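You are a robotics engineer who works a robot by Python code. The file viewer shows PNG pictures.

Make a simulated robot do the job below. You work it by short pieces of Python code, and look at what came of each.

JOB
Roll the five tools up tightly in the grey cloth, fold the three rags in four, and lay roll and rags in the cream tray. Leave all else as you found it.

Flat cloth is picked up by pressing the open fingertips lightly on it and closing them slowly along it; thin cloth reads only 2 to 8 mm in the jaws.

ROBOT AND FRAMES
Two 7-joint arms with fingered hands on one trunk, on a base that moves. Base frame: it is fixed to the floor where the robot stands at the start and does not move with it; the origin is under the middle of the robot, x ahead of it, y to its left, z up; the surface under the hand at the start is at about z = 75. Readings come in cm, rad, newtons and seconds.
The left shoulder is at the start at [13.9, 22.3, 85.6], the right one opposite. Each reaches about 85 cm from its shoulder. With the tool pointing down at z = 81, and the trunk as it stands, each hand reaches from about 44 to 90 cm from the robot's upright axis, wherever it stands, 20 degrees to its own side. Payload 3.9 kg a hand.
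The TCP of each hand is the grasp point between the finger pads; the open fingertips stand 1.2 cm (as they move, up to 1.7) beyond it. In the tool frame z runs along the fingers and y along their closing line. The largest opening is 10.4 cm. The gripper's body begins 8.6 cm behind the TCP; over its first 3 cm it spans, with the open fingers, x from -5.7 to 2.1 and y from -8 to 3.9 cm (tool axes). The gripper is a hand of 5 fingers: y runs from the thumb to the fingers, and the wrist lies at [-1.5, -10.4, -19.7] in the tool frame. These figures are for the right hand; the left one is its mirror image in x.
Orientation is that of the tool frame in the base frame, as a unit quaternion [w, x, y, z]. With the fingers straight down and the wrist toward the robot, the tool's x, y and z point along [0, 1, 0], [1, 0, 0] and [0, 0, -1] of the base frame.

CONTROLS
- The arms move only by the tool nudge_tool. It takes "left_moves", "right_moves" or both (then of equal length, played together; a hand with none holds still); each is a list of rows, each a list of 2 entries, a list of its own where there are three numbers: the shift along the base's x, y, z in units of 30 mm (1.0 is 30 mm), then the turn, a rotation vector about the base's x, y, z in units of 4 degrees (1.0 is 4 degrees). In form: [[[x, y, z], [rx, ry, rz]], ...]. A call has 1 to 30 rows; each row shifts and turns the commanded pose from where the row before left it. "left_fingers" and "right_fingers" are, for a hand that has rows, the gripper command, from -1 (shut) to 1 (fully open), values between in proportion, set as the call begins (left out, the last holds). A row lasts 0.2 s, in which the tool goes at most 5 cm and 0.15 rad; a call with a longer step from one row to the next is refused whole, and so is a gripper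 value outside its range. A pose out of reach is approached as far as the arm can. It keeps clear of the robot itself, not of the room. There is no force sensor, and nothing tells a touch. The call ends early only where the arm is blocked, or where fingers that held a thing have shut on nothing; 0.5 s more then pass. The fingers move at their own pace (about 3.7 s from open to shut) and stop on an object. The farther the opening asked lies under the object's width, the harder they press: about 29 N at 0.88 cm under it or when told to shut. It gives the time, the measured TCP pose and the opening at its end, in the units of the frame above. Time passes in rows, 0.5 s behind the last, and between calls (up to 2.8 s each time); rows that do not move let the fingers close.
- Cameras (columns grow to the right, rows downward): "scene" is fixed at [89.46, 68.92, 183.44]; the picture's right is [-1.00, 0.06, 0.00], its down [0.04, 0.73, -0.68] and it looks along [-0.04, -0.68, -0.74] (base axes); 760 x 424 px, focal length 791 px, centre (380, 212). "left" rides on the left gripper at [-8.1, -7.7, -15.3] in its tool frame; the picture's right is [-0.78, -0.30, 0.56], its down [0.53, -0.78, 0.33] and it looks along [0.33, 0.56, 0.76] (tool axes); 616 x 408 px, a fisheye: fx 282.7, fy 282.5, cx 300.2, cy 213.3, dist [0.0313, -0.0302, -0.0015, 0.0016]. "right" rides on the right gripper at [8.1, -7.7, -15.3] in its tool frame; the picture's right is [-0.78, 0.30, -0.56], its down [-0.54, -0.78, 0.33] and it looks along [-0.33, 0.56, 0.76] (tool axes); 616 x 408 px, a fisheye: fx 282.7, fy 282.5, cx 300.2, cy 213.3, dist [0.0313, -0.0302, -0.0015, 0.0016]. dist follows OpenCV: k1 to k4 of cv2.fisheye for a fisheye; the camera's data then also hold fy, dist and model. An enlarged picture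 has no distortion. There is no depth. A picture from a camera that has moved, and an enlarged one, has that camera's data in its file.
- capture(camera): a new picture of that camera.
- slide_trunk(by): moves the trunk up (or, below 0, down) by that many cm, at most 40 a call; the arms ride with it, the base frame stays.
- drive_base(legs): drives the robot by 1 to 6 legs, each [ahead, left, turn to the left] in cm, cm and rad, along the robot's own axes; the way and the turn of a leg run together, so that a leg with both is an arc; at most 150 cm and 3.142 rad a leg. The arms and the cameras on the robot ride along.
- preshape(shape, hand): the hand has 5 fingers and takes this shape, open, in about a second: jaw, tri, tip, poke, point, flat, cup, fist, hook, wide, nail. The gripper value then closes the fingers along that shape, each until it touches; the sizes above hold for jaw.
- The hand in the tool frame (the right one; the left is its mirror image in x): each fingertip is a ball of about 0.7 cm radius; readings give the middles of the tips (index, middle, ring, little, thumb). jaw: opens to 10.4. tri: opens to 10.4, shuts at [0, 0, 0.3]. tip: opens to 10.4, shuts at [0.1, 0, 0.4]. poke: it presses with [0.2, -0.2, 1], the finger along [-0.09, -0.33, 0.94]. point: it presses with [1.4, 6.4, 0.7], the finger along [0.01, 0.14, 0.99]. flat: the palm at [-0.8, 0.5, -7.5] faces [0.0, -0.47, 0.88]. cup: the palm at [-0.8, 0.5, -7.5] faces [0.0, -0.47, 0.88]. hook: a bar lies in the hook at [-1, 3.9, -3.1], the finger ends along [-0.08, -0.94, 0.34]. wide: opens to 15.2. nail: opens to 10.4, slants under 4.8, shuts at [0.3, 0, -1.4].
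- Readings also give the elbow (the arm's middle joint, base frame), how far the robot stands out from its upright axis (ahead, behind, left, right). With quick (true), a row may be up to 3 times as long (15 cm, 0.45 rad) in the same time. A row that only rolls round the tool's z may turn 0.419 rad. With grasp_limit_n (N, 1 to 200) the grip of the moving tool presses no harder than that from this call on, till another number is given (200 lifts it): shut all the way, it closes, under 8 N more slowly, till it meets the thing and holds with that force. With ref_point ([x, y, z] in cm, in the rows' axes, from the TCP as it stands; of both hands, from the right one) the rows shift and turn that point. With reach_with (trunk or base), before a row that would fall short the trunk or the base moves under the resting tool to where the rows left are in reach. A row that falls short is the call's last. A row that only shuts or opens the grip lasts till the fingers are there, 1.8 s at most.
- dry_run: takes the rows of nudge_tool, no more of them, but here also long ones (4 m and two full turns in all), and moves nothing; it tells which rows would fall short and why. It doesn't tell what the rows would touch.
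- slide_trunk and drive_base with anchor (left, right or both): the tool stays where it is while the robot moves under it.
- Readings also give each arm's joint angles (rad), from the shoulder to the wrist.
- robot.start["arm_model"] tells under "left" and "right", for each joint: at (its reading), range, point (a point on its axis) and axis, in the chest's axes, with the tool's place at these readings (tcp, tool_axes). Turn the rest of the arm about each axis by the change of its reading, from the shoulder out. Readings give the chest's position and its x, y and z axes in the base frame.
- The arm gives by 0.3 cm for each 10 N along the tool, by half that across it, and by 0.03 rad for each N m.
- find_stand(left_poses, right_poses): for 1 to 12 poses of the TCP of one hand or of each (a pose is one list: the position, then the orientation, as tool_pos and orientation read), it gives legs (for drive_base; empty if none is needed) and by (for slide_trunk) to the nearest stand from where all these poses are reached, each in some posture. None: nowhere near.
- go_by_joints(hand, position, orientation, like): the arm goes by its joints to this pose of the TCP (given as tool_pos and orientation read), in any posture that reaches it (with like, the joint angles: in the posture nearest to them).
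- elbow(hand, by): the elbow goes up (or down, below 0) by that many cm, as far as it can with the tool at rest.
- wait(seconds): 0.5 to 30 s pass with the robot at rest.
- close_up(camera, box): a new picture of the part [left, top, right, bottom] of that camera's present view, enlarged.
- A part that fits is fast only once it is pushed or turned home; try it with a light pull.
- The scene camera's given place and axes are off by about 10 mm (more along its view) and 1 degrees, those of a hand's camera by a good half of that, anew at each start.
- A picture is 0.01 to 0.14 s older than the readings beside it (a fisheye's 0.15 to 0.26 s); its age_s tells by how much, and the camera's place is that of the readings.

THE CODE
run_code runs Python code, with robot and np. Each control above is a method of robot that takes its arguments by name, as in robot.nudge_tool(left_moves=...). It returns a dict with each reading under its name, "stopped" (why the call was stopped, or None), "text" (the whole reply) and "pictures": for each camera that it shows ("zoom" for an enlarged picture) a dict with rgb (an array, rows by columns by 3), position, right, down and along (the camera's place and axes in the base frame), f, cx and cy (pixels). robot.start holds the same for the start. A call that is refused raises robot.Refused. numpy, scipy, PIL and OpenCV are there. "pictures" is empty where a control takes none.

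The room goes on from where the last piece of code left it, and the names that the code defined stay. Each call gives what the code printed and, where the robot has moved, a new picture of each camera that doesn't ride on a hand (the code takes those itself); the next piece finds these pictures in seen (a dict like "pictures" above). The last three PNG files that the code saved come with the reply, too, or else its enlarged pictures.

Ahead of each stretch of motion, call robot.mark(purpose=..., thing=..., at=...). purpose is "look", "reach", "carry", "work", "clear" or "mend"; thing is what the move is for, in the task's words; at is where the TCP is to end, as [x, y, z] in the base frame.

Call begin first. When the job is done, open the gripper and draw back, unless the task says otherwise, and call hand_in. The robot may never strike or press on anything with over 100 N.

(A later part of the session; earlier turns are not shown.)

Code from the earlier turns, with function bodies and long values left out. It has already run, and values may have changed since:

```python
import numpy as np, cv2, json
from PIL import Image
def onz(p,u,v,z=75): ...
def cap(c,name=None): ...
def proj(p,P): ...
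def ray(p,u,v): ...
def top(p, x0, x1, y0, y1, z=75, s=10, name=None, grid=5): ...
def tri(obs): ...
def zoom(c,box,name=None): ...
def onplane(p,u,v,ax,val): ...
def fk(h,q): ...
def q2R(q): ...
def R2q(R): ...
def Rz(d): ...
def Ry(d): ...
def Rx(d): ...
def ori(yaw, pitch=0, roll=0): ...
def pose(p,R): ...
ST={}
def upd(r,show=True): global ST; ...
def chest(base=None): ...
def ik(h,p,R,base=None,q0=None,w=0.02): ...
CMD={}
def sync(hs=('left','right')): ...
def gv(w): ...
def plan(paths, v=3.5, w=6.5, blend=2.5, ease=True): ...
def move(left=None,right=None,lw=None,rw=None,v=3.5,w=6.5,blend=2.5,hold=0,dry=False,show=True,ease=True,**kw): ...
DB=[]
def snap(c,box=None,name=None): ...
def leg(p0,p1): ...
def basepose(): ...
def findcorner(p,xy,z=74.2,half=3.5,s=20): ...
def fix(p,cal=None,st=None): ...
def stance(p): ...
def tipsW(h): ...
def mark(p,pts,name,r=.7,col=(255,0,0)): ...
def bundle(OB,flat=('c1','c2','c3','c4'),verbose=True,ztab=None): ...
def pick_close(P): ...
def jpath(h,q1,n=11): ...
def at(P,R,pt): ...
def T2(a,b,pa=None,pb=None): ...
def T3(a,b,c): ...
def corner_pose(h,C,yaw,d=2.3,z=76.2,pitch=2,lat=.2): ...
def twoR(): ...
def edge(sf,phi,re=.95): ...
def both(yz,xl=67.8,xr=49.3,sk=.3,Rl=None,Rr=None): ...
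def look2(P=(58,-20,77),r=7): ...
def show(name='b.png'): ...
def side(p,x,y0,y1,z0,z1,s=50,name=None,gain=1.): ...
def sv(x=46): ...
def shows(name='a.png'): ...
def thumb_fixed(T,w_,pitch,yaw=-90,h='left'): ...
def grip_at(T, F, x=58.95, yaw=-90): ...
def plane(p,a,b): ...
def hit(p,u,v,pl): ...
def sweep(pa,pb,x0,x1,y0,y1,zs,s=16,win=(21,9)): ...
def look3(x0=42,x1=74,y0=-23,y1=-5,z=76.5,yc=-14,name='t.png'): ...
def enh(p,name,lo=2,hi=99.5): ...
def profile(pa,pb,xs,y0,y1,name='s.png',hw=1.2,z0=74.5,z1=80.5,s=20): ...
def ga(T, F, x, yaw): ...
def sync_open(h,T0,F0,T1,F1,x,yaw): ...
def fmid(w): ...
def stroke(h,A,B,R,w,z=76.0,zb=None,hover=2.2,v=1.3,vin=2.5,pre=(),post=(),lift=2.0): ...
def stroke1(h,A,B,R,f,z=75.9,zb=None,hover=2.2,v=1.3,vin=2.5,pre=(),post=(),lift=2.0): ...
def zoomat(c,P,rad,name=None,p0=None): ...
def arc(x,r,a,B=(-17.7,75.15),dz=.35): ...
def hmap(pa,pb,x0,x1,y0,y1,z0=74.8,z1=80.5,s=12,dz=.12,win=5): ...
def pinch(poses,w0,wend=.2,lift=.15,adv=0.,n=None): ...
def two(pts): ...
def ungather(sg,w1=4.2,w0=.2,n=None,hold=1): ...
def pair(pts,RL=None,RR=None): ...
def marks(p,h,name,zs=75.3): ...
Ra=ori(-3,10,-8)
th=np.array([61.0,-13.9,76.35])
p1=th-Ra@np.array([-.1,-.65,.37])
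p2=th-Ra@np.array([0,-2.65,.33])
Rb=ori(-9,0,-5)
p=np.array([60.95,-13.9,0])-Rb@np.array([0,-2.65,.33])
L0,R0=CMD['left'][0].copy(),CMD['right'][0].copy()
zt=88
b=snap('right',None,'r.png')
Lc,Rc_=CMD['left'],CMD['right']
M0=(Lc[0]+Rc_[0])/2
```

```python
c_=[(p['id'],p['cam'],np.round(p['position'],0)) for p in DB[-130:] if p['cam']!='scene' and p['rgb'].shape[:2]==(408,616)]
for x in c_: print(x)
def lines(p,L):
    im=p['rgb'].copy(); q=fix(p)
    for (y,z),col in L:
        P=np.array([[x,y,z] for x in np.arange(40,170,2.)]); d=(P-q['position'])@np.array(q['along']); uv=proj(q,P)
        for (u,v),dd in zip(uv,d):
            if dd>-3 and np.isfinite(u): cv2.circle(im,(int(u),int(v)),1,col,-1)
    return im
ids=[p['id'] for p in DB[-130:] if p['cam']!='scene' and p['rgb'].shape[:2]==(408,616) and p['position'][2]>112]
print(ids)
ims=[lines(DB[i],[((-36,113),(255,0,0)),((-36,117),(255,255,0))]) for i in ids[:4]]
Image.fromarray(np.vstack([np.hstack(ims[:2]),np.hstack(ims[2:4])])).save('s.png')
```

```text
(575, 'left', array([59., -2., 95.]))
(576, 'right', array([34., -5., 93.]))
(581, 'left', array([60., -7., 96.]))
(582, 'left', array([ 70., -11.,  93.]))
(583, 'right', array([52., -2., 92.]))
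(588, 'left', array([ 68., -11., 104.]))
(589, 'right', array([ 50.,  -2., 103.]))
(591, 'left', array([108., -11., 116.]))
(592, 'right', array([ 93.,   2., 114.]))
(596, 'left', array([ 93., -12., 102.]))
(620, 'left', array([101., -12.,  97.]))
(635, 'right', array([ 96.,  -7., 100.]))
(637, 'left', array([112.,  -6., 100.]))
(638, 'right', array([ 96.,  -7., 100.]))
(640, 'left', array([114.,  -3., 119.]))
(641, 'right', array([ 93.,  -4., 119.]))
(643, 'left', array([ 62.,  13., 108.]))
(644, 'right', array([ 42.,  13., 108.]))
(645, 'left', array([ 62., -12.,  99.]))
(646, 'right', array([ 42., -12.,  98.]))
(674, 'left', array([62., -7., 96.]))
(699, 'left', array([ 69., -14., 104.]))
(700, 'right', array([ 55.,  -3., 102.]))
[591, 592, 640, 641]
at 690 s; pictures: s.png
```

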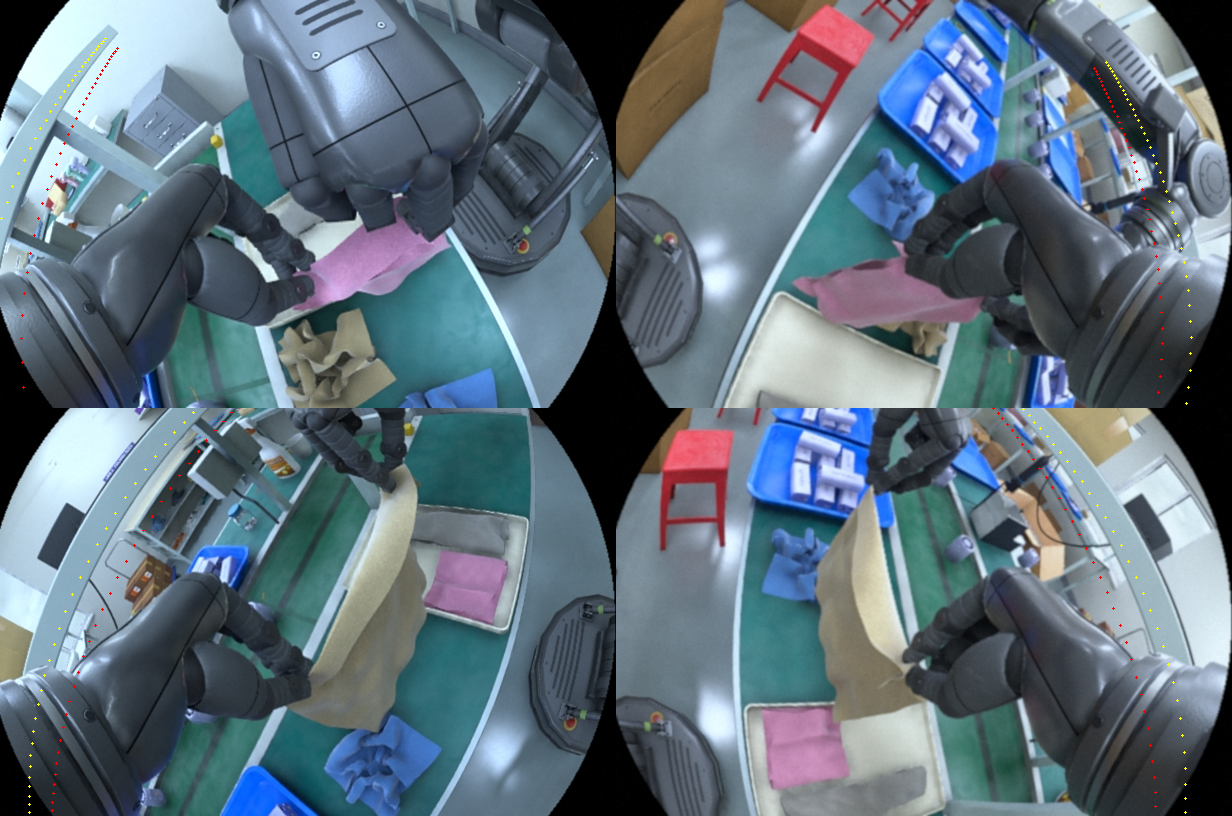

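```python
GR={'left':(np.array([-.1,-4.3,0]),ori(-176,0,-2.5)),'right':(np.array([.1,4.3,0]),ori(-1,0,-9.5))}
P=two([([64,-17.5,101.5],0),([92,-22,101.8],0),([100.3,-24.2,100],-1)])
for p,R in P['left']: print(p,p+R@[1.5,-10.4,-19.7])
move(**P,v=[3,3.2,2],blend=4,dry=True)
P2=two([([100.9,-24.3,96.5],-1),([96.5,-24.6,93.3],-1),([90,-26.3,89],-1),([85,-26.5,86.3],-1),([92.4,-26.5,82],-1),([90.3,-26.5,77],-1),([92,-26.5,77],-1)])
for m in range(7): print([tuple(np.round(ik(h,*P2[h][m])[1:3],2)) for h in P2], P2['left'][m][0]+P2['left'][m][1]@[1.5,-10.4,-19.7])
```

```text
[ 63.9 -21.8 101.5] [ 74.44 -23.43 121.12]
[ 91.9 -26.3 101.8] [102.44 -27.93 121.42]
[100.12 -28.5  100.  ] [110.63 -30.31 119.62]
dry 19 every row is in reach
left fingertips at the last pose, as now bent (base frame): [[100.2, -27.5, 99.7], [100.4, -29.1, 99.7], [100.6, -31.0, 106.4], [100.8, -32.2, 106.9], [101.7, -28.1, 99.8]]
right fingertips at the last pose, as now bent (base frame): [[100.6, -19.1, 99.4], [100.8, -20.5, 99.4], [100.1, -21.1, 106.8], [99.9, -22.2, 107.5], [99.3, -19.9, 99.5]]
[(np.float64(0.0), np.float64(0.44)), (np.float64(0.0), np.float64(0.27))] [111.23 -30.41 116.12]
[(np.float64(0.0), np.float64(0.52)), (np.float64(0.0), np.float64(0.41))] [106.83 -30.71 112.92]
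[(np.float64(0.0), np.float64(0.58)), (np.float64(0.0), np.float64(0.56))] [100.33 -32.41 108.62]
[(np.float64(0.0), np.float64(0.56)), (np.float64(0.0), np.float64(0.69))] [ 95.33 -32.61 105.92]
[(np.float64(0.0), np.float64(0.56)), (np.float64(0.0), np.float64(0.48))] [102.73 -32.61 101.62]
[(np.float64(0.01), np.float64(0.37)), (np.float64(0.0), np.float64(0.51))] [100.63 -32.61  96.62]
[(np.float64(0.01), np.float64(0.38)), (np.float64(0.0), np.float64(0.46))] [102.33 -32.61  96.62]
at 690 s; pictures: scene
```

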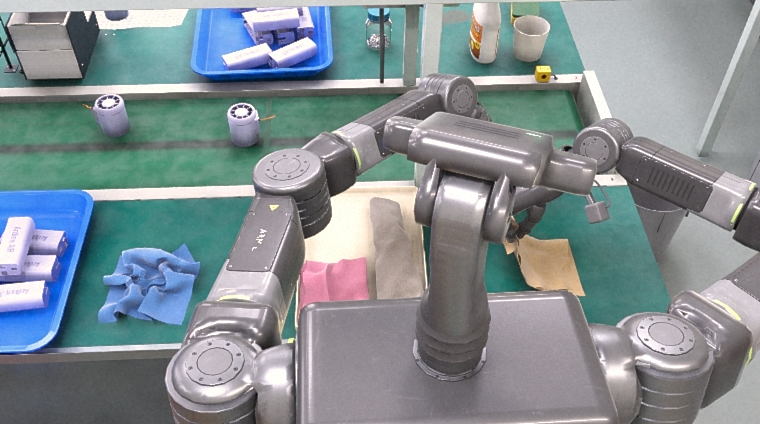

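```python
P=two([([64,-17.5,101.8],0),([92,-21.5,102],0),([100.3,-23.4,100],-1)])
move(**P,v=[3,3.2,2],blend=4)
a=snap('left',None,'l.png'); b=snap('right',None,'r.png'); c=snap('scene',[150,0,450,300],'s.png')
for h in('left','right'): f=np.array(ST[h+'_fingertips']); print((f[:2,1]-f[4,1]).round(2))
```

```text
t 694.9 left [100.03, -27.54, 100.03] err [-0.09  0.16  0.03] [-0.1 -0.1  0.2] w 0.0 q [ 1.7  0.6 -1.3  0.9  2.  -1.5 -1.1] el [118.8, -0.6, 113.4]
t 694.9 right [100.59, -19.03, 99.87] err [ 0.11  0.07 -0.13] [-0.2 -0.1 -0. ] w 0.0 q [ 1.7 -0.1 -1.4  1.1  1.7 -1.  -0.4] el [62.6, -4.3, 115.4]
[1.5  1.32]
[1.45 1.68]
at 695 s; pictures: scene, l.png, r.png, s.png
```

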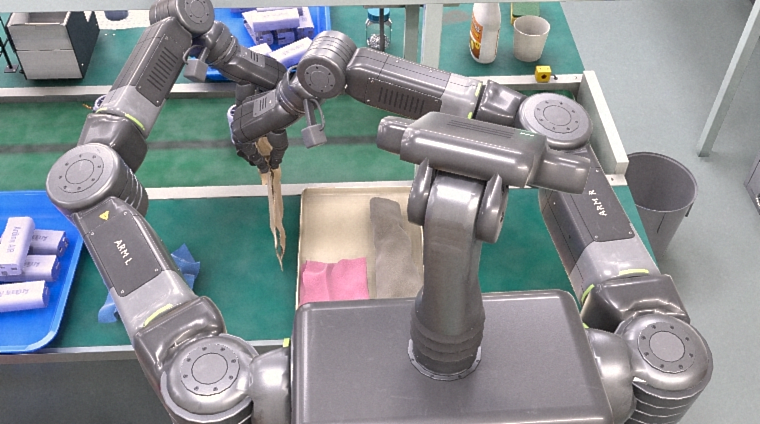

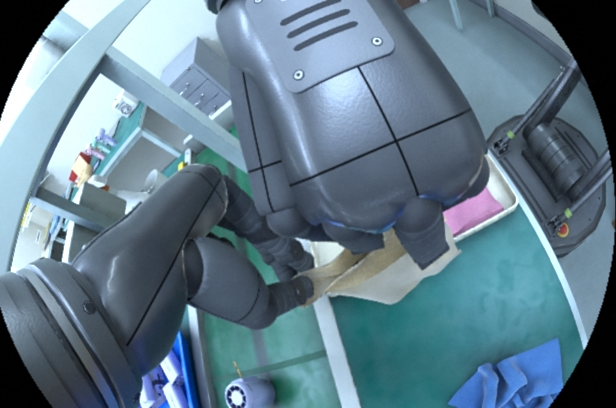

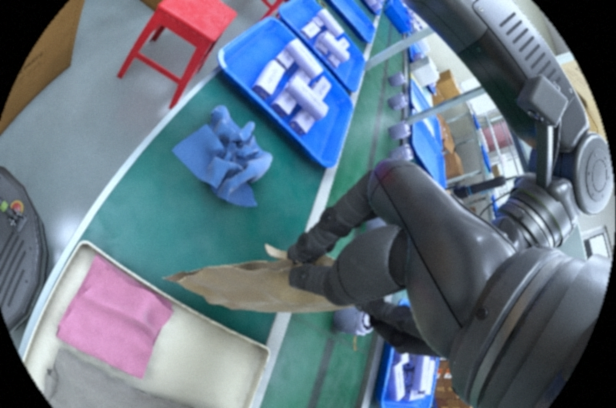

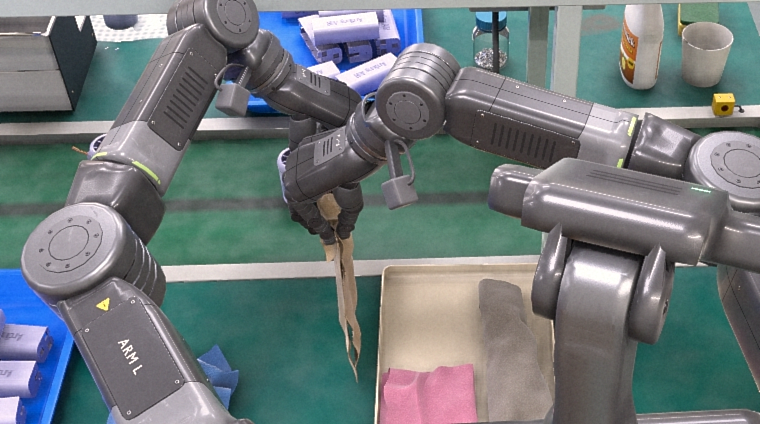

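```python
b2=snap('right',[140,220,340,350],'r.png'); c2=snap('scene',[235,130,335,280],'s.png'); a2=snap('left',[290,210,480,330],'l.png')
```

```text
at 697 s; pictures: r.png, s.png, l.png
```

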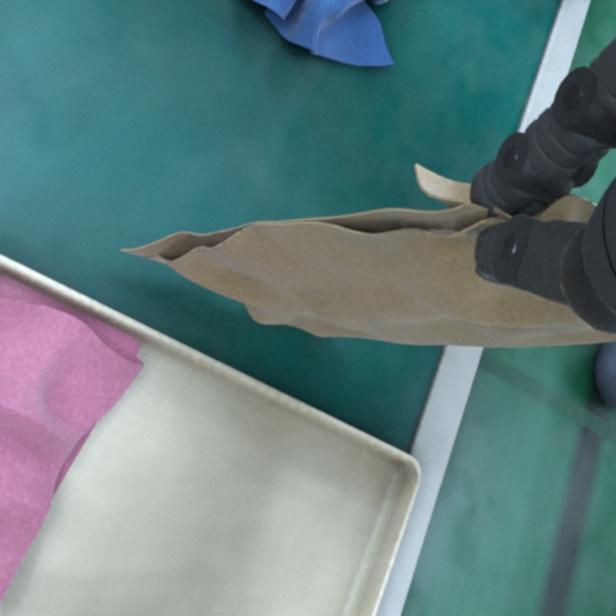

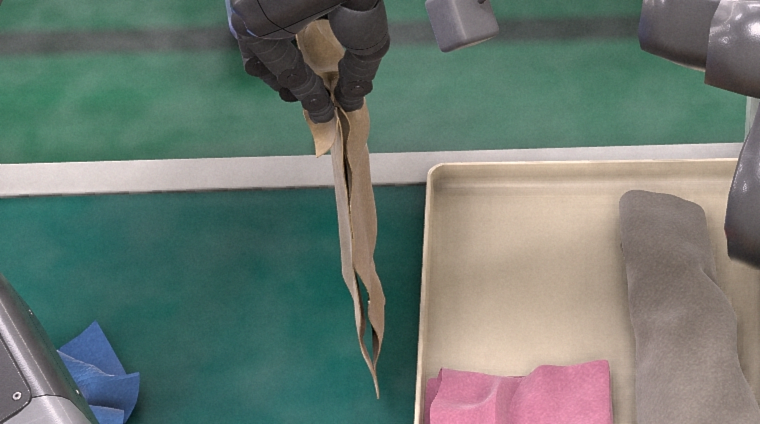

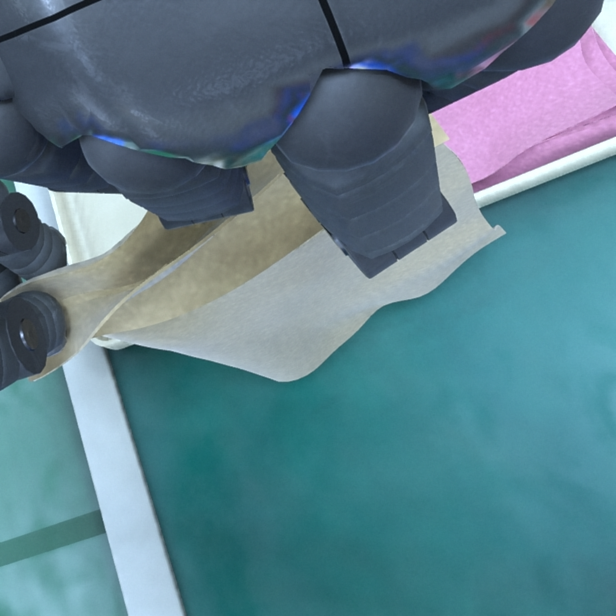

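```python
print(tri([(fix(b2),121,250),(fix(c2),378,399),(fix(a2),505,233)]))
print(tri([(fix(b2),416,165),(fix(c2),317,157),(fix(a2),448,140)]))
print(tri([(fix(b2),146,258),(fix(c2),372,372)]))
print(onz(fix(a2),290,380,80),onz(fix(b2),143,365,76.3),onz(fix(c2),608,361,76.5),onz(fix(c2),622,245,77.5),onz(fix(c2),428,170,77.4))
```

```text
(array([ 99.4 , -15.39,  78.01]), [0.05, 0.07, 0.03])
(array([101.21, -17.11,  97.05]), [0.06, 0.06, 0.03])
(array([ 99.48, -16.25,  79.41]), [0.25, 0.25])
[102.01 -26.13  80.  ] [ 95.66 -19.29  76.3 ] [ 85.49 -18.71  76.5 ] [ 84.11 -27.4   77.5 ] [ 96.5  -34.91  77.4 ]
at 697 s; pictures: none, as the robot has not moved
```

```python
GR={'left':(np.array([-.1,-4.3,.1]),ori(-176,0,3.5)),'right':(np.array([.1,4.3,-.1]),ori(-1,0,-15))}
P=two([([101,-26.6,97.6],-1),([96.5,-26.8,94.3],-1.5),([90,-26.8,90],-2),([85,-26.7,87.3],-2)])
for p,R in P['left']: print(p,p+R@[1.5,-10.4,-19.7])
robot.mark(purpose='work',thing='tan rag: second fold in the cream tray',at=[85,-31,87.3])
move(**P,v=[1.2,1.8,2,1.6],blend=1.5,dry=True)
move(**P,v=[1.2,1.8,2,1.6],blend=1.5)
a=snap('left',None,'l.png'); b=snap('right',[180,170,400,370],'r.png'); c=snap('scene',[270,150,440,310],'s.png')
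```

```text
[100.82 -30.9   97.7 ] [111.23 -30.65 117.45]
[ 96.29 -31.1   94.4 ] [106.69 -30.94 114.15]
[ 89.75 -31.09  90.1 ] [100.15 -31.03 109.85]
[ 84.75 -30.99  87.4 ] [ 95.15 -30.93 107.15]
dry 16 every row is in reach
left fingertips at the last pose, as now bent (base frame): [[84.8, -30.0, 87.1], [85.0, -31.6, 87.1], [85.1, -32.9, 94.0], [85.4, -34.0, 94.6], [86.4, -30.7, 87.2]]
right fingertips at the last pose, as now bent (base frame): [[85.4, -21.6, 86.5], [85.6, -23.1, 86.6], [84.9, -23.0, 94.1], [84.6, -24.0, 94.9], [84.0, -22.5, 86.7]]
t 701.1 left [84.66, -30.84, 87.35] err [-0.09  0.15 -0.05] [-0.4 -0.1  0.2] w 0.0 q [ 1.5  0.3 -1.4  0.9  1.9 -1.2 -1.1] el [109.7, -3.8, 107.8]
t 701.1 right [85.29, -22.31, 87.02] err [ 0.04  0.1  -0.18] [ 0.  -0.1 -0.1] w 0.0 q [ 1.5  0.4 -1.6  1.5  1.5 -0.8 -0.5] el [48.5, -3.2, 108.9]
at 701 s; pictures: scene, l.png, r.png, s.png
```

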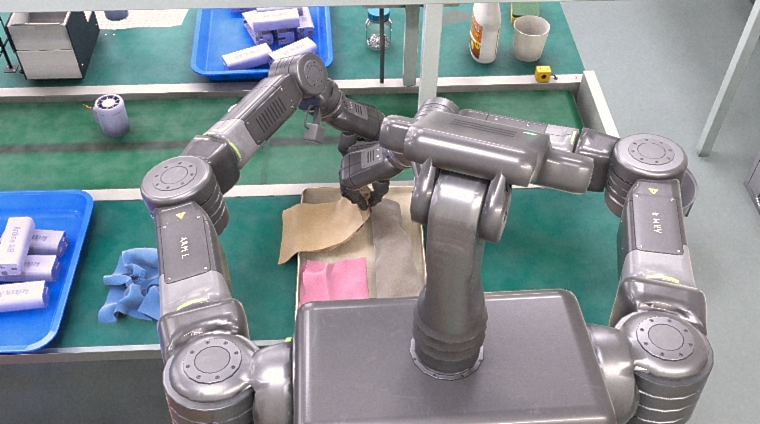

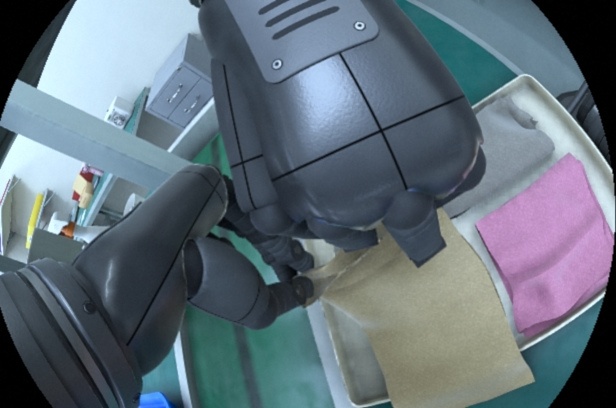

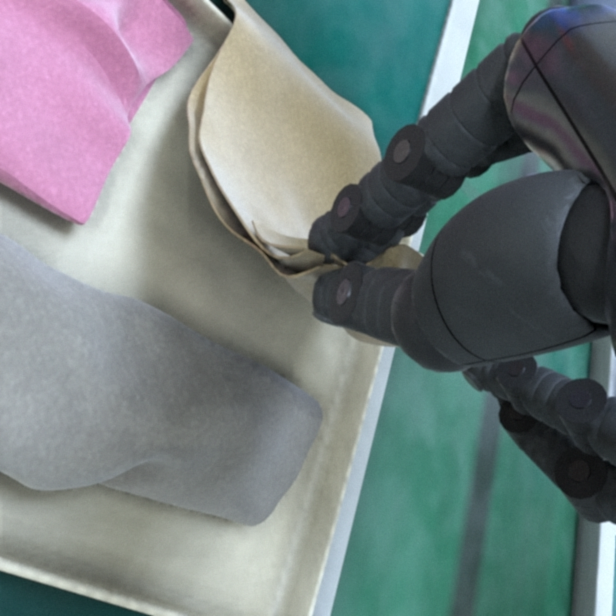

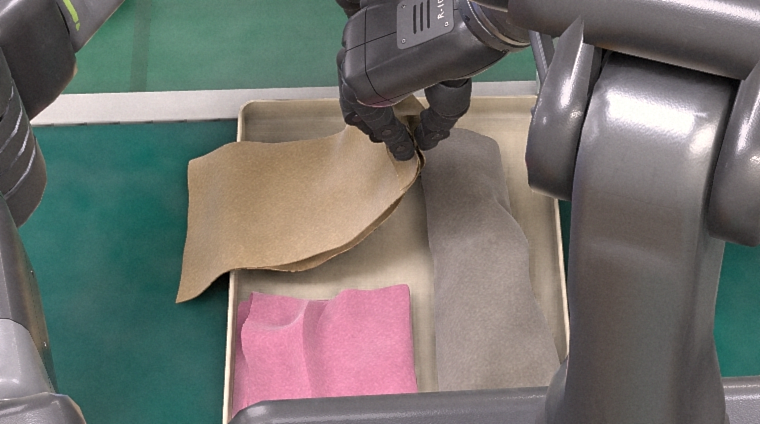

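```python
P=two([([82.5,-26.7,89.2],-2)])
move(**P,v=.9)
a=snap('left',None,'l.png'); b=snap('right',[180,150,400,370],'r.png'); c=snap('scene',[270,150,440,310],'s.png')
```

```text
t 703.1 left [82.15, -30.78, 89.28] err [-0.1   0.21 -0.02] [-0.4 -0.1  0.2] w 0.0 q [ 1.5  0.2 -1.4  0.8  1.9 -1.2 -1. ] el [108.1, -4.2, 108.7]
t 703.1 right [82.86, -22.38, 88.95] err [ 0.11  0.03 -0.15] [ 0.  -0.1 -0.1] w 0.0 q [ 1.6  0.4 -1.6  1.5  1.6 -0.8 -0.5] el [46.5, -2.6, 109.7]
at 703 s; pictures: scene, l.png, r.png, s.png
```

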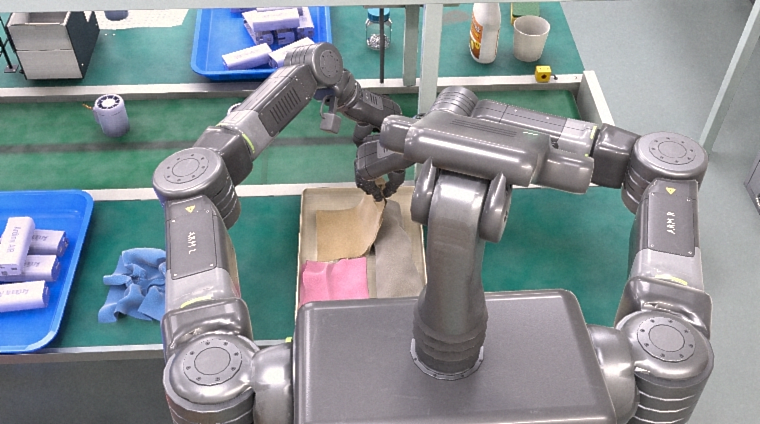

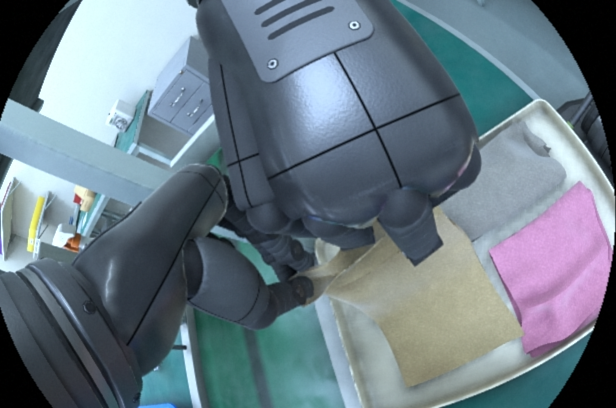

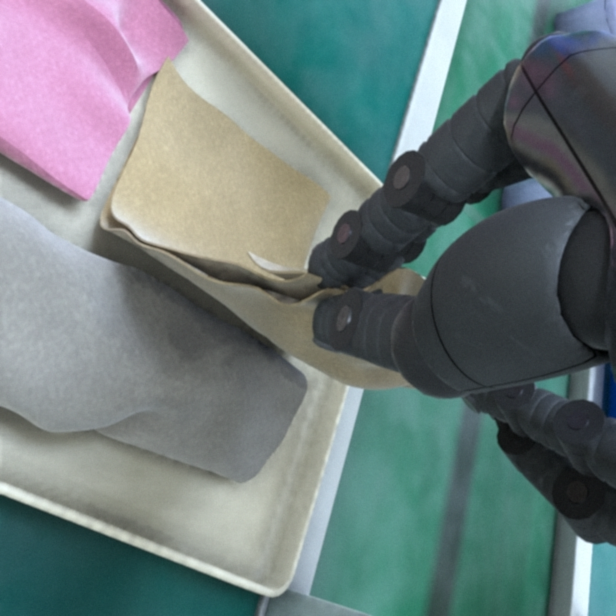

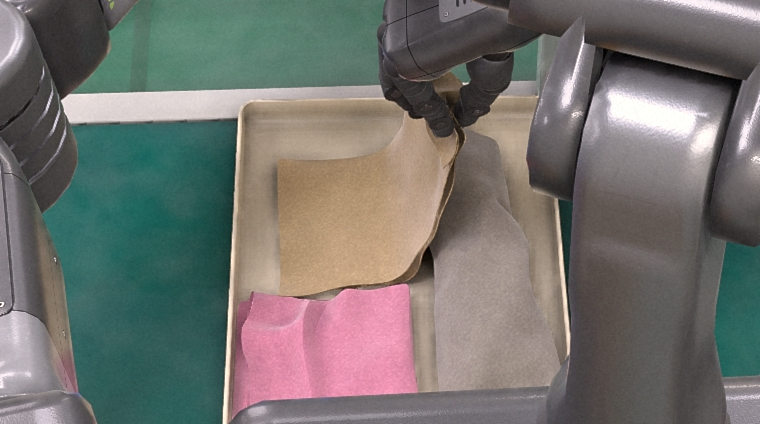

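```python
print(onz(fix(a),408,387,75.9),onz(fix(a),522,334,75.9),onz(fix(b),168,58,75.9),onz(fix(b),328,195,75.9),onz(fix(c),279,159,75.9),onz(fix(c),281,294,75.9))
G1=dict(GR)
P=two([([83.2,-26.4,86.8],-2),([86.5,-26.0,84.6],-2)])
GR={'left':(np.array([-.1,-4.3,0]),ori(-176,0,-1)),'right':(np.array([.1,4.3,.1]),ori(-1,0,-9))}
P2=two([([90.3,-25.8,81.3],-1),([90.3,-25.8,79.8],-1),([88.3,-25.8,77.6],-1)])
P={h:P[h]+P2[h] for h in P}
move(**P,v=[1.3,1.6,1.6,1,1],blend=.8)
a=snap('left',[260,170,520,408],'l.png'); b=snap('right',[200,170,400,370],'r.png'); c=snap('scene',[290,170,410,280],'s.png')
```

```text
[ 93.84 -31.12  75.9 ] [ 93.81 -19.18  75.9 ] [ 94.01 -19.02  75.9 ] [ 94.   -31.09  75.9 ] [ 93.84 -31.09  75.9 ] [ 93.88 -18.98  75.9 ]
t 706.6 left [88.07, -29.88, 77.62] err [-0.05  0.22  0.02] [-0.1  0.1 -0.1] w 0.0 q [ 1.3  0.3 -1.4  0.7  1.9 -1.2 -1.3] el [108.9, -2.9, 102.9]
t 706.6 right [88.61, -21.43, 77.55] err [ 0.13  0.07 -0.15] [-0.2  0.1  0.2] w 0.0 q [ 1.4  0.2 -1.6  1.3  1.6 -0.8 -0.6] el [53.1, -3.2, 103.4]
at 707 s; pictures: scene, l.png, r.png, s.png
```

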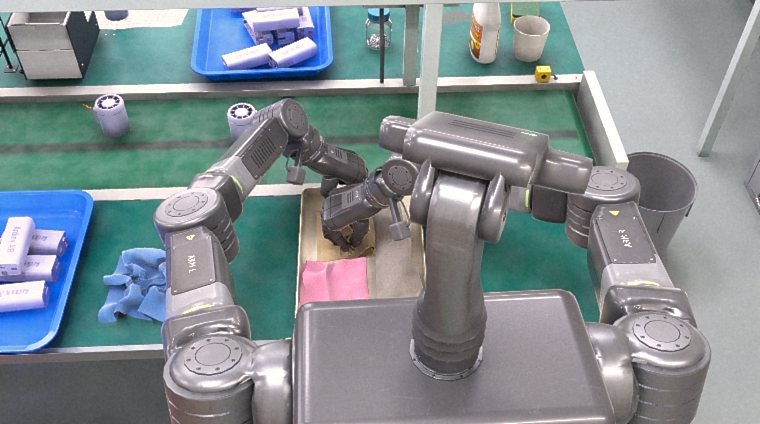

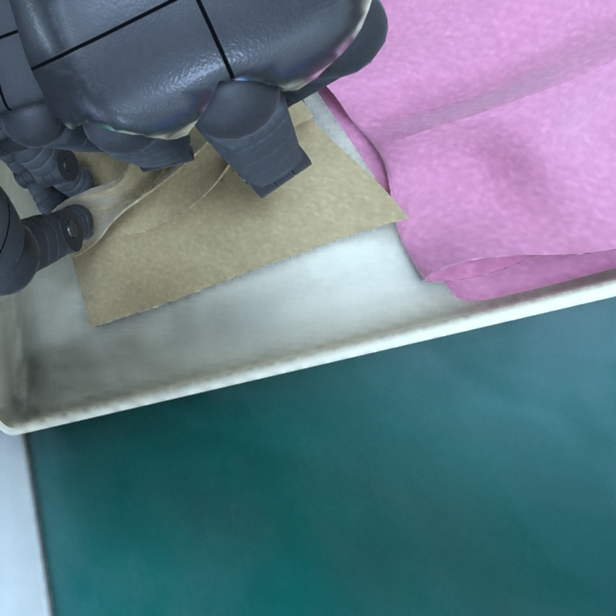

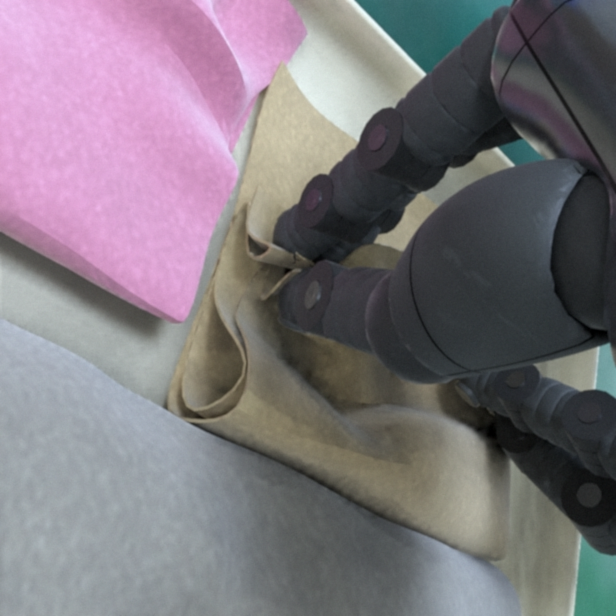

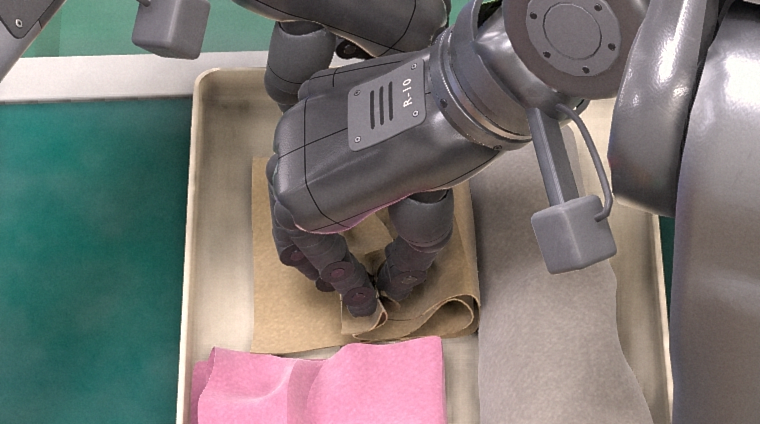

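```python
GR={'left':(np.array([-.1,-4.3,-.08]),ori(-176,0,-2)),'right':(np.array([.1,4.3,.14]),ori(-1,0,-6))}
P=two([([88.3,-25.8,76.78],-1)])
move(**P,v=.5)
print(tipsW('right')[[0,1,4]],tipsW('left')[[0,1,4]])
P=two([([90.2,-26.6,76.78],-2)])
move(**P,v=.5)
print(tipsW('right')[[0,1,4]],tipsW('left')[[0,1,4]])
a=snap('left',[260,170,520,408],'l.png'); b=snap('right',[200,170,400,370],'r.png'); c=snap('scene',[290,170,410,280],'s.png')
```

```text
t 707.4 left [87.99, -29.88, 76.93] err [-0.13  0.22  0.23] [-0.6  0.  -0.1] w 0.0 q [ 1.3  0.2 -1.4  0.6  1.9 -1.2 -1.3] el [107.89, -3.0, 102.6]
t 707.4 right [88.63, -21.49, 77.25] err [0.15 0.01 0.33] [-0.4 -0.2  0.1] w 0.0 q [ 1.4  0.2 -1.6  1.2  1.6 -0.8 -0.7] el [53.8, -3.1, 102.8]
[[ 88.72 -20.76  76.93]
 [ 88.83 -22.13  76.8 ]
 [ 87.24 -21.57  76.9 ]] [[ 88.1  -29.12  76.67]
 [ 88.21 -30.71  76.62]
 [ 89.69 -29.67  76.77]]
t 709.4 left [89.81, -30.67, 76.93] err [-0.14  0.22  0.23] [0.1 0.1 0.4] w 0.0 q [ 1.4  0.2 -1.3  0.5  1.9 -1.3 -1.4] el [106.7, -3.3, 103.0]
t 709.4 right [90.63, -22.29, 77.2] err [0.18 0.02 0.28] [-0.2 -0.1 -0.2] w 0.0 q [ 1.4  0.1 -1.6  1.1  1.6 -0.8 -0.7] el [56.2, -3.3, 102.7]
[[ 90.73 -21.57  76.88]
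 [ 90.85 -23.06  76.81]
 [ 89.24 -22.34  76.85]] [[ 89.93 -29.9   76.68]
 [ 90.02 -31.5   76.61]
 [ 91.51 -30.47  76.77]]
at 709 s; pictures: scene, l.png, r.png, s.png
```

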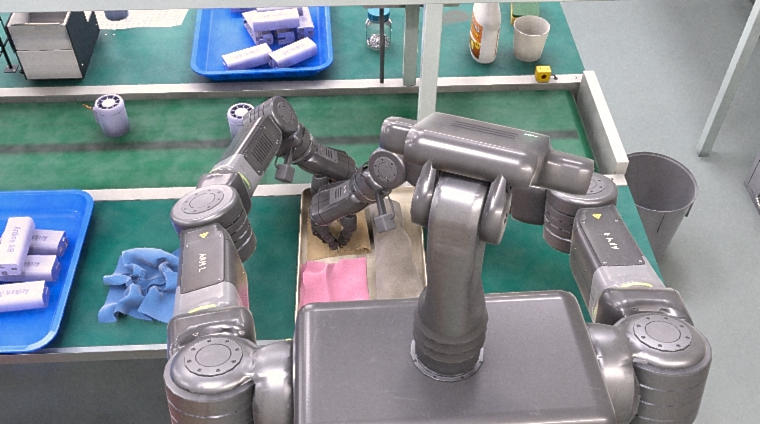

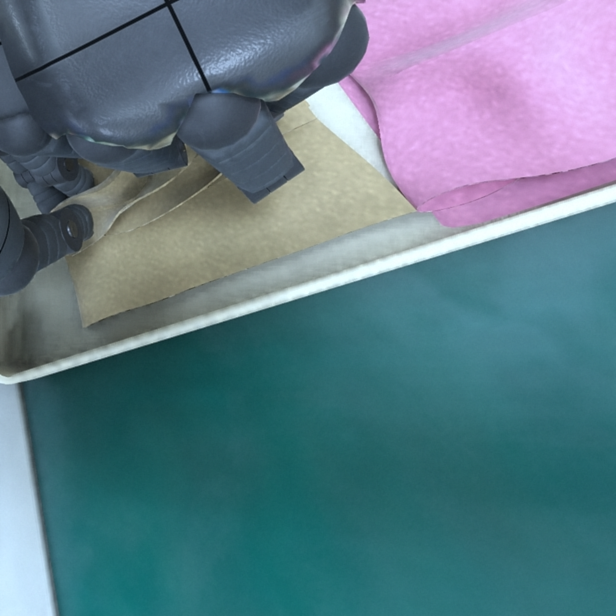

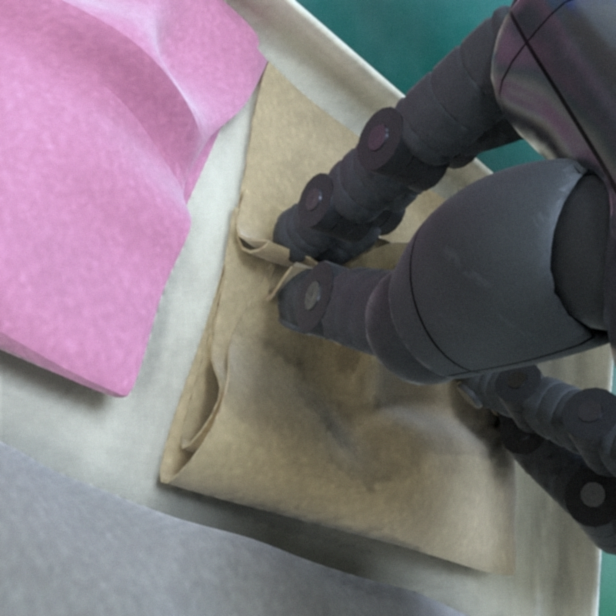

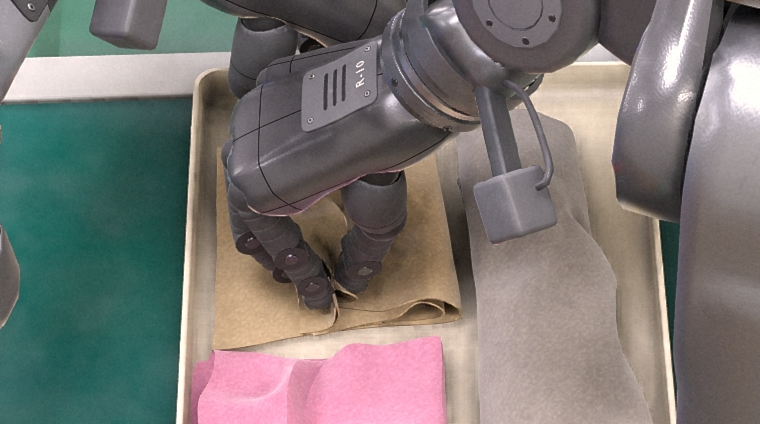

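```python
robot.mark(purpose='clear',thing='tan rag: let go and smooth the pinch flat',at=[91.7,-30.9,76.7])
ungather({'left':-1,'right':1},3.4)
a=snap('left',[240,170,500,408],'l.png'); b=snap('right',[200,170,400,370],'r.png'); c=snap('scene',[290,170,410,280],'s.png')
```

```text
left [91.57, -30.68, 76.73] [0.02 0.16 0.03] w 2.33 [[89.46, -29.83, 76.4], [89.91, -31.58, 76.36], [92.88, -30.63, 76.62]] None
right [92.25, -22.27, 76.8] [ 0.2   0.12 -0.12] w 2.53 [[94.67, -21.64, 76.38], [93.95, -23.35, 76.6], [90.91, -22.23, 76.6]] None
at 712 s; pictures: scene, l.png, r.png, s.png
```

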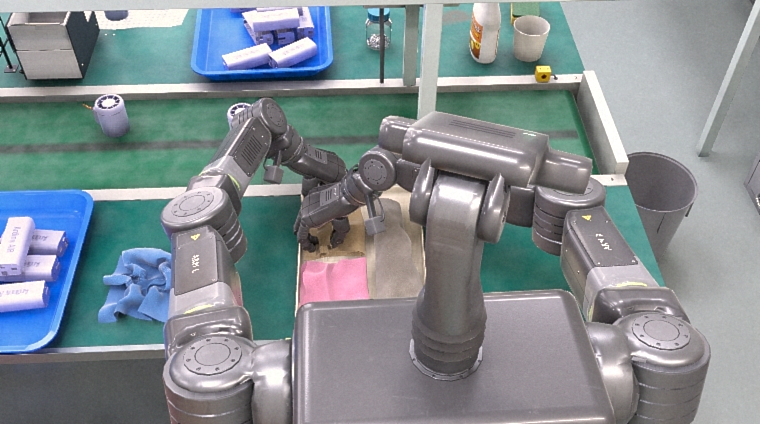

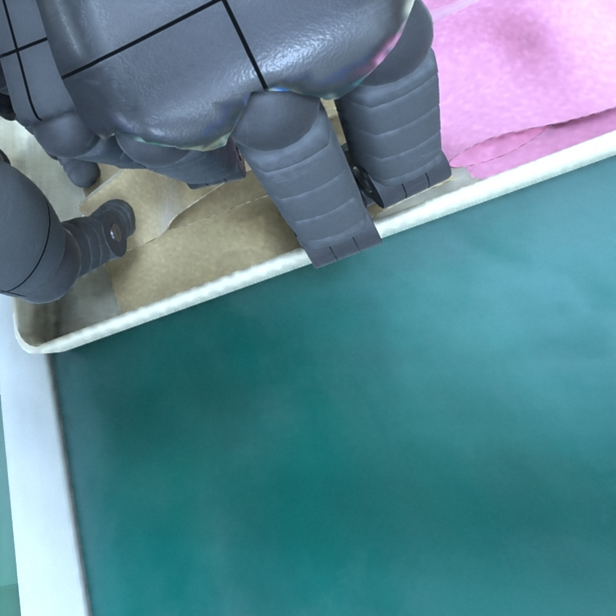

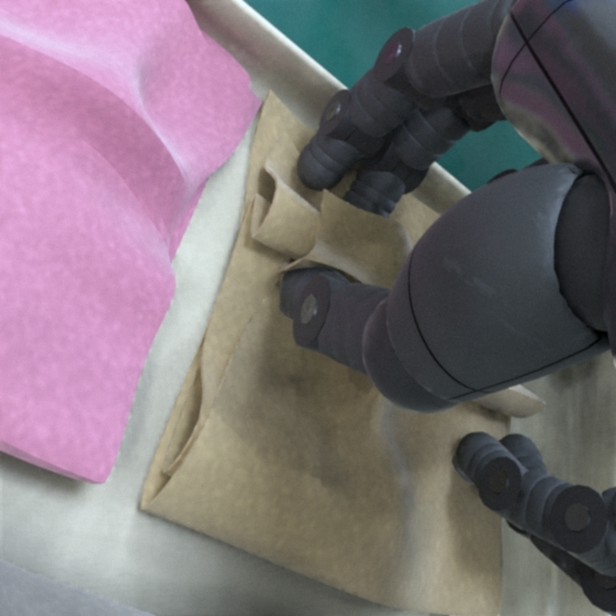

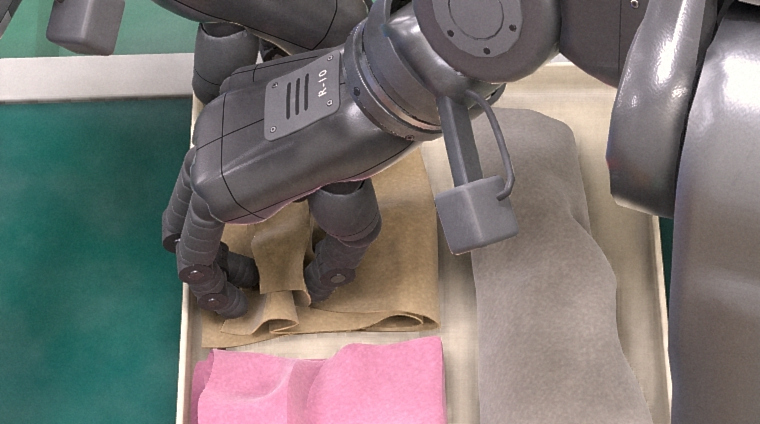

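```python
L0,R0=CMD['left'][0].copy(),CMD['right'][0].copy()
move(left=[(L0+[-.1,0,.12],None)],right=[(R0+[-.5,0,.1],None)],v=.12,ease=False,hold=1,lw=4.7,rw=4.7)
print(tipsW('right')[[0,1,4]],tipsW('left')[[0,1,4]])
a=snap('left',[220,170,480,408],'l.png'); b=snap('right',[200,170,400,370],'r.png'); c=snap('scene',[290,170,410,280],'s.png')
```

```text
t 714.3 left [91.46, -30.64, 76.79] err [ 0.01  0.2  -0.03] [0.1 0.1 0.4] w 3.07 q [ 1.3  0.2 -1.3  0.5  1.9 -1.3 -1.4] el [107.9, -3.1, 102.8]
t 714.3 right [91.65, -22.3, 76.88] err [ 0.1   0.09 -0.14] [-0.3 -0.2  0. ] w 3.22 q [ 1.4  0.1 -1.6  1.1  1.6 -0.8 -0.7] el [57.1, -3.3, 102.4]
[[ 93.91 -21.57  76.38]
 [ 93.73 -23.37  76.7 ]
 [ 89.4  -22.2   76.68]] [[ 89.3  -29.93  76.45]
 [ 89.3  -31.67  76.39]
 [ 93.73 -30.57  76.46]]
at 714 s; pictures: scene, l.png, r.png, s.png
```

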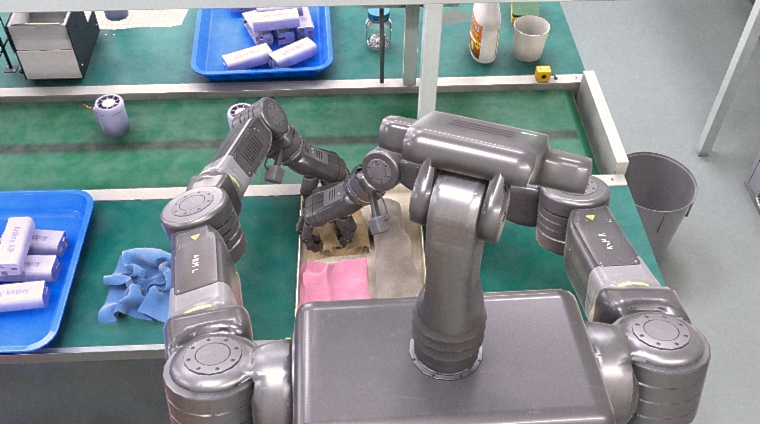

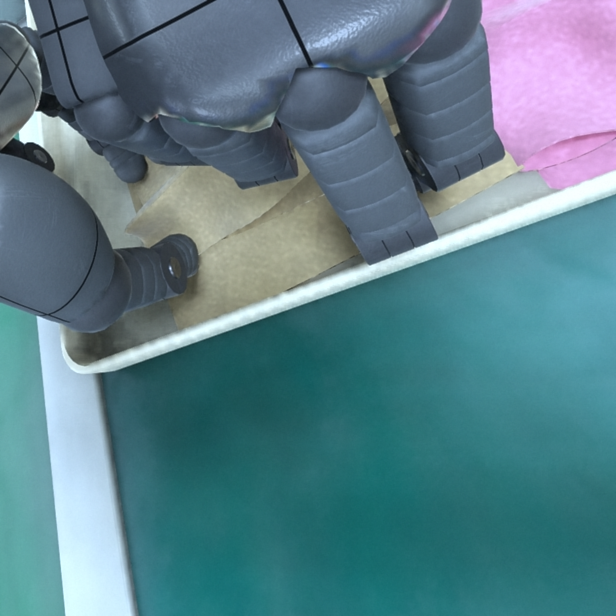

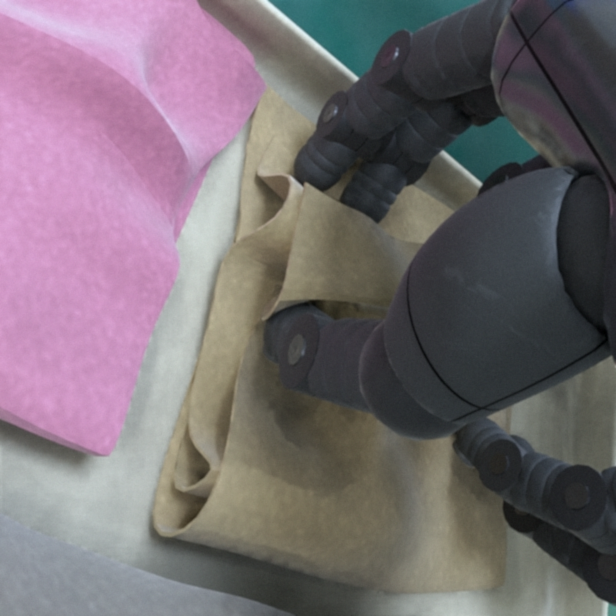

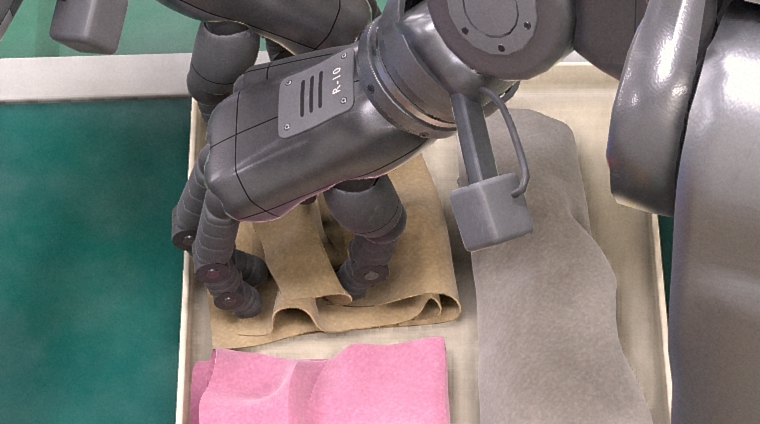

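```python
L0,R0=CMD['left'][0].copy(),CMD['right'][0].copy()
move(left=[(L0+[0,0,2.5],None),(L0+[1.5,0,5],None)],right=[(R0+[0,0,2.5],None),(R0+[-6,4,7],None)],v=[1.2,2.5],lw=3.6,rw=3.6)
a=zoomat('left',[90,-26,76.5],7,'l.png'); b=zoomat('right',[90,-26,76.5],7,'r.png'); c=snap('scene',[290,180,400,280],'s.png')
```

```text
t 716.3 left [92.95, -30.71, 81.76] err [ 0.    0.13 -0.06] [0.  0.  0.4] w 3.62 q [ 1.4  0.3 -1.4  0.6  2.  -1.3 -1.3] el [111.0, -3.1, 105.3]
t 716.3 right [85.63, -18.25, 83.85] err [ 0.08  0.14 -0.17] [-0.3 -0.2  0. ] w 3.46 q [ 1.5  0.4 -1.6  1.5  1.6 -0.8 -0.5] el [48.3, -2.9, 106.6]
at 716 s; pictures: scene, l.png, r.png, s.png
```

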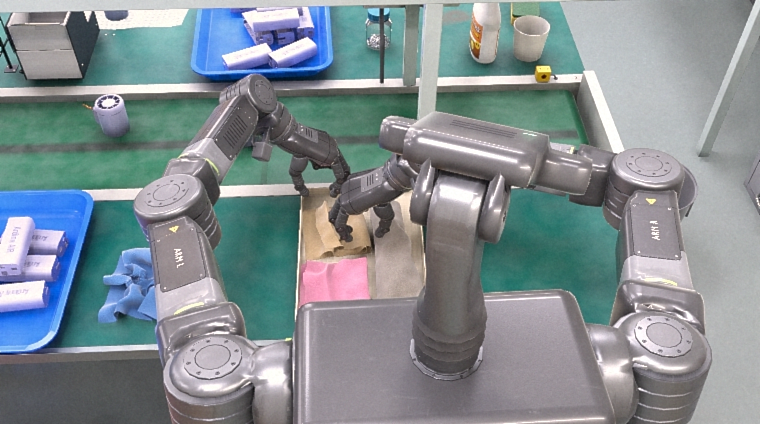

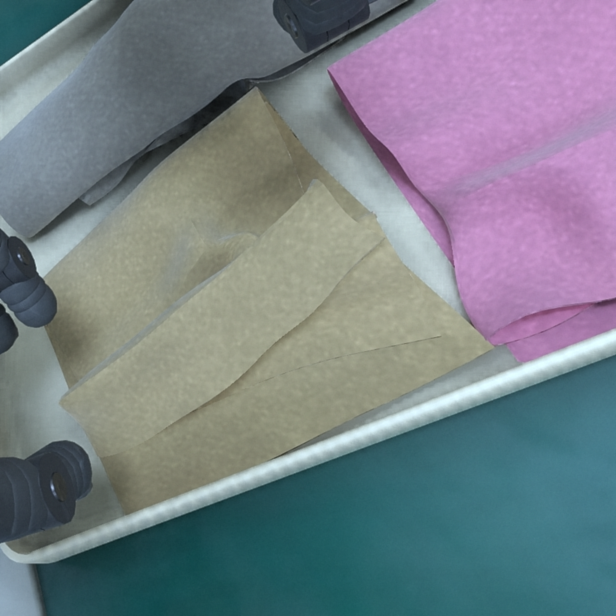

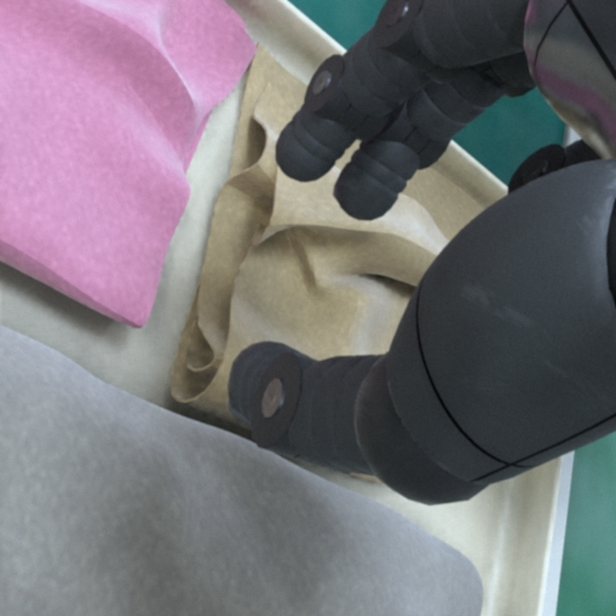

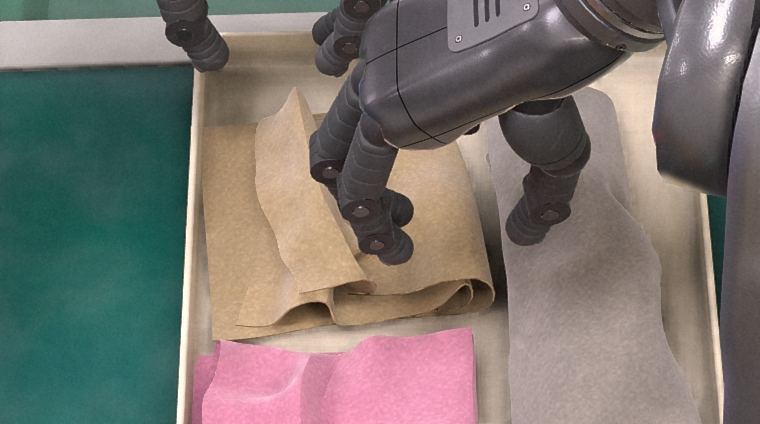

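```python
def clahe(im):
    g=cv2.cvtColor(im,cv2.COLOR_RGB2LAB); g[...,0]=cv2.createCLAHE(2.5,(3,3)).apply(g[...,0]); return cv2.cvtColor(g,cv2.COLOR_LAB2RGB)
i1=clahe(top(fix(a),82,98,-35,-17,76.3,34,None,2)); i2=clahe(top(fix(c),82,98,-35,-17,76.3,34,None,2))
Image.fromarray(np.hstack([i1,i2])).save('s.png')
A,B,C=fix(a),fix(b),fix(c)
print('far ridge end',tri([(A,59,403),(C,295,87)]))
print('top corner',tri([(A,385,237),(C,297,293)]))
print('inner corner',tri([(A,441,337),(C,238,326)]))
print('nose',tri([(A,316,180),(C,374,284)]))
print('low corner',tri([(A,494,347),(C,214,340)]))
print('spine',tri([(A,259,87),(C,492,293)]))
```

```text
far ridge end (array([ 92.22, -31.95,  77.55]), [0.08, 0.08])
top corner (array([ 92.36, -20.27,  77.54]), [0.09, 0.09])
inner corner (array([ 94.96, -20.41,  75.35]), [0.01, 0.01])
nose (array([ 89.22, -20.96,  77.03]), [0.03, 0.03])
low corner (array([ 95.92, -19.45,  75.7 ]), [0.03, 0.03])
spine (array([ 84.3 , -20.75,  76.44]), [0.1, 0.1])
at 716 s; pictures: s.png
```

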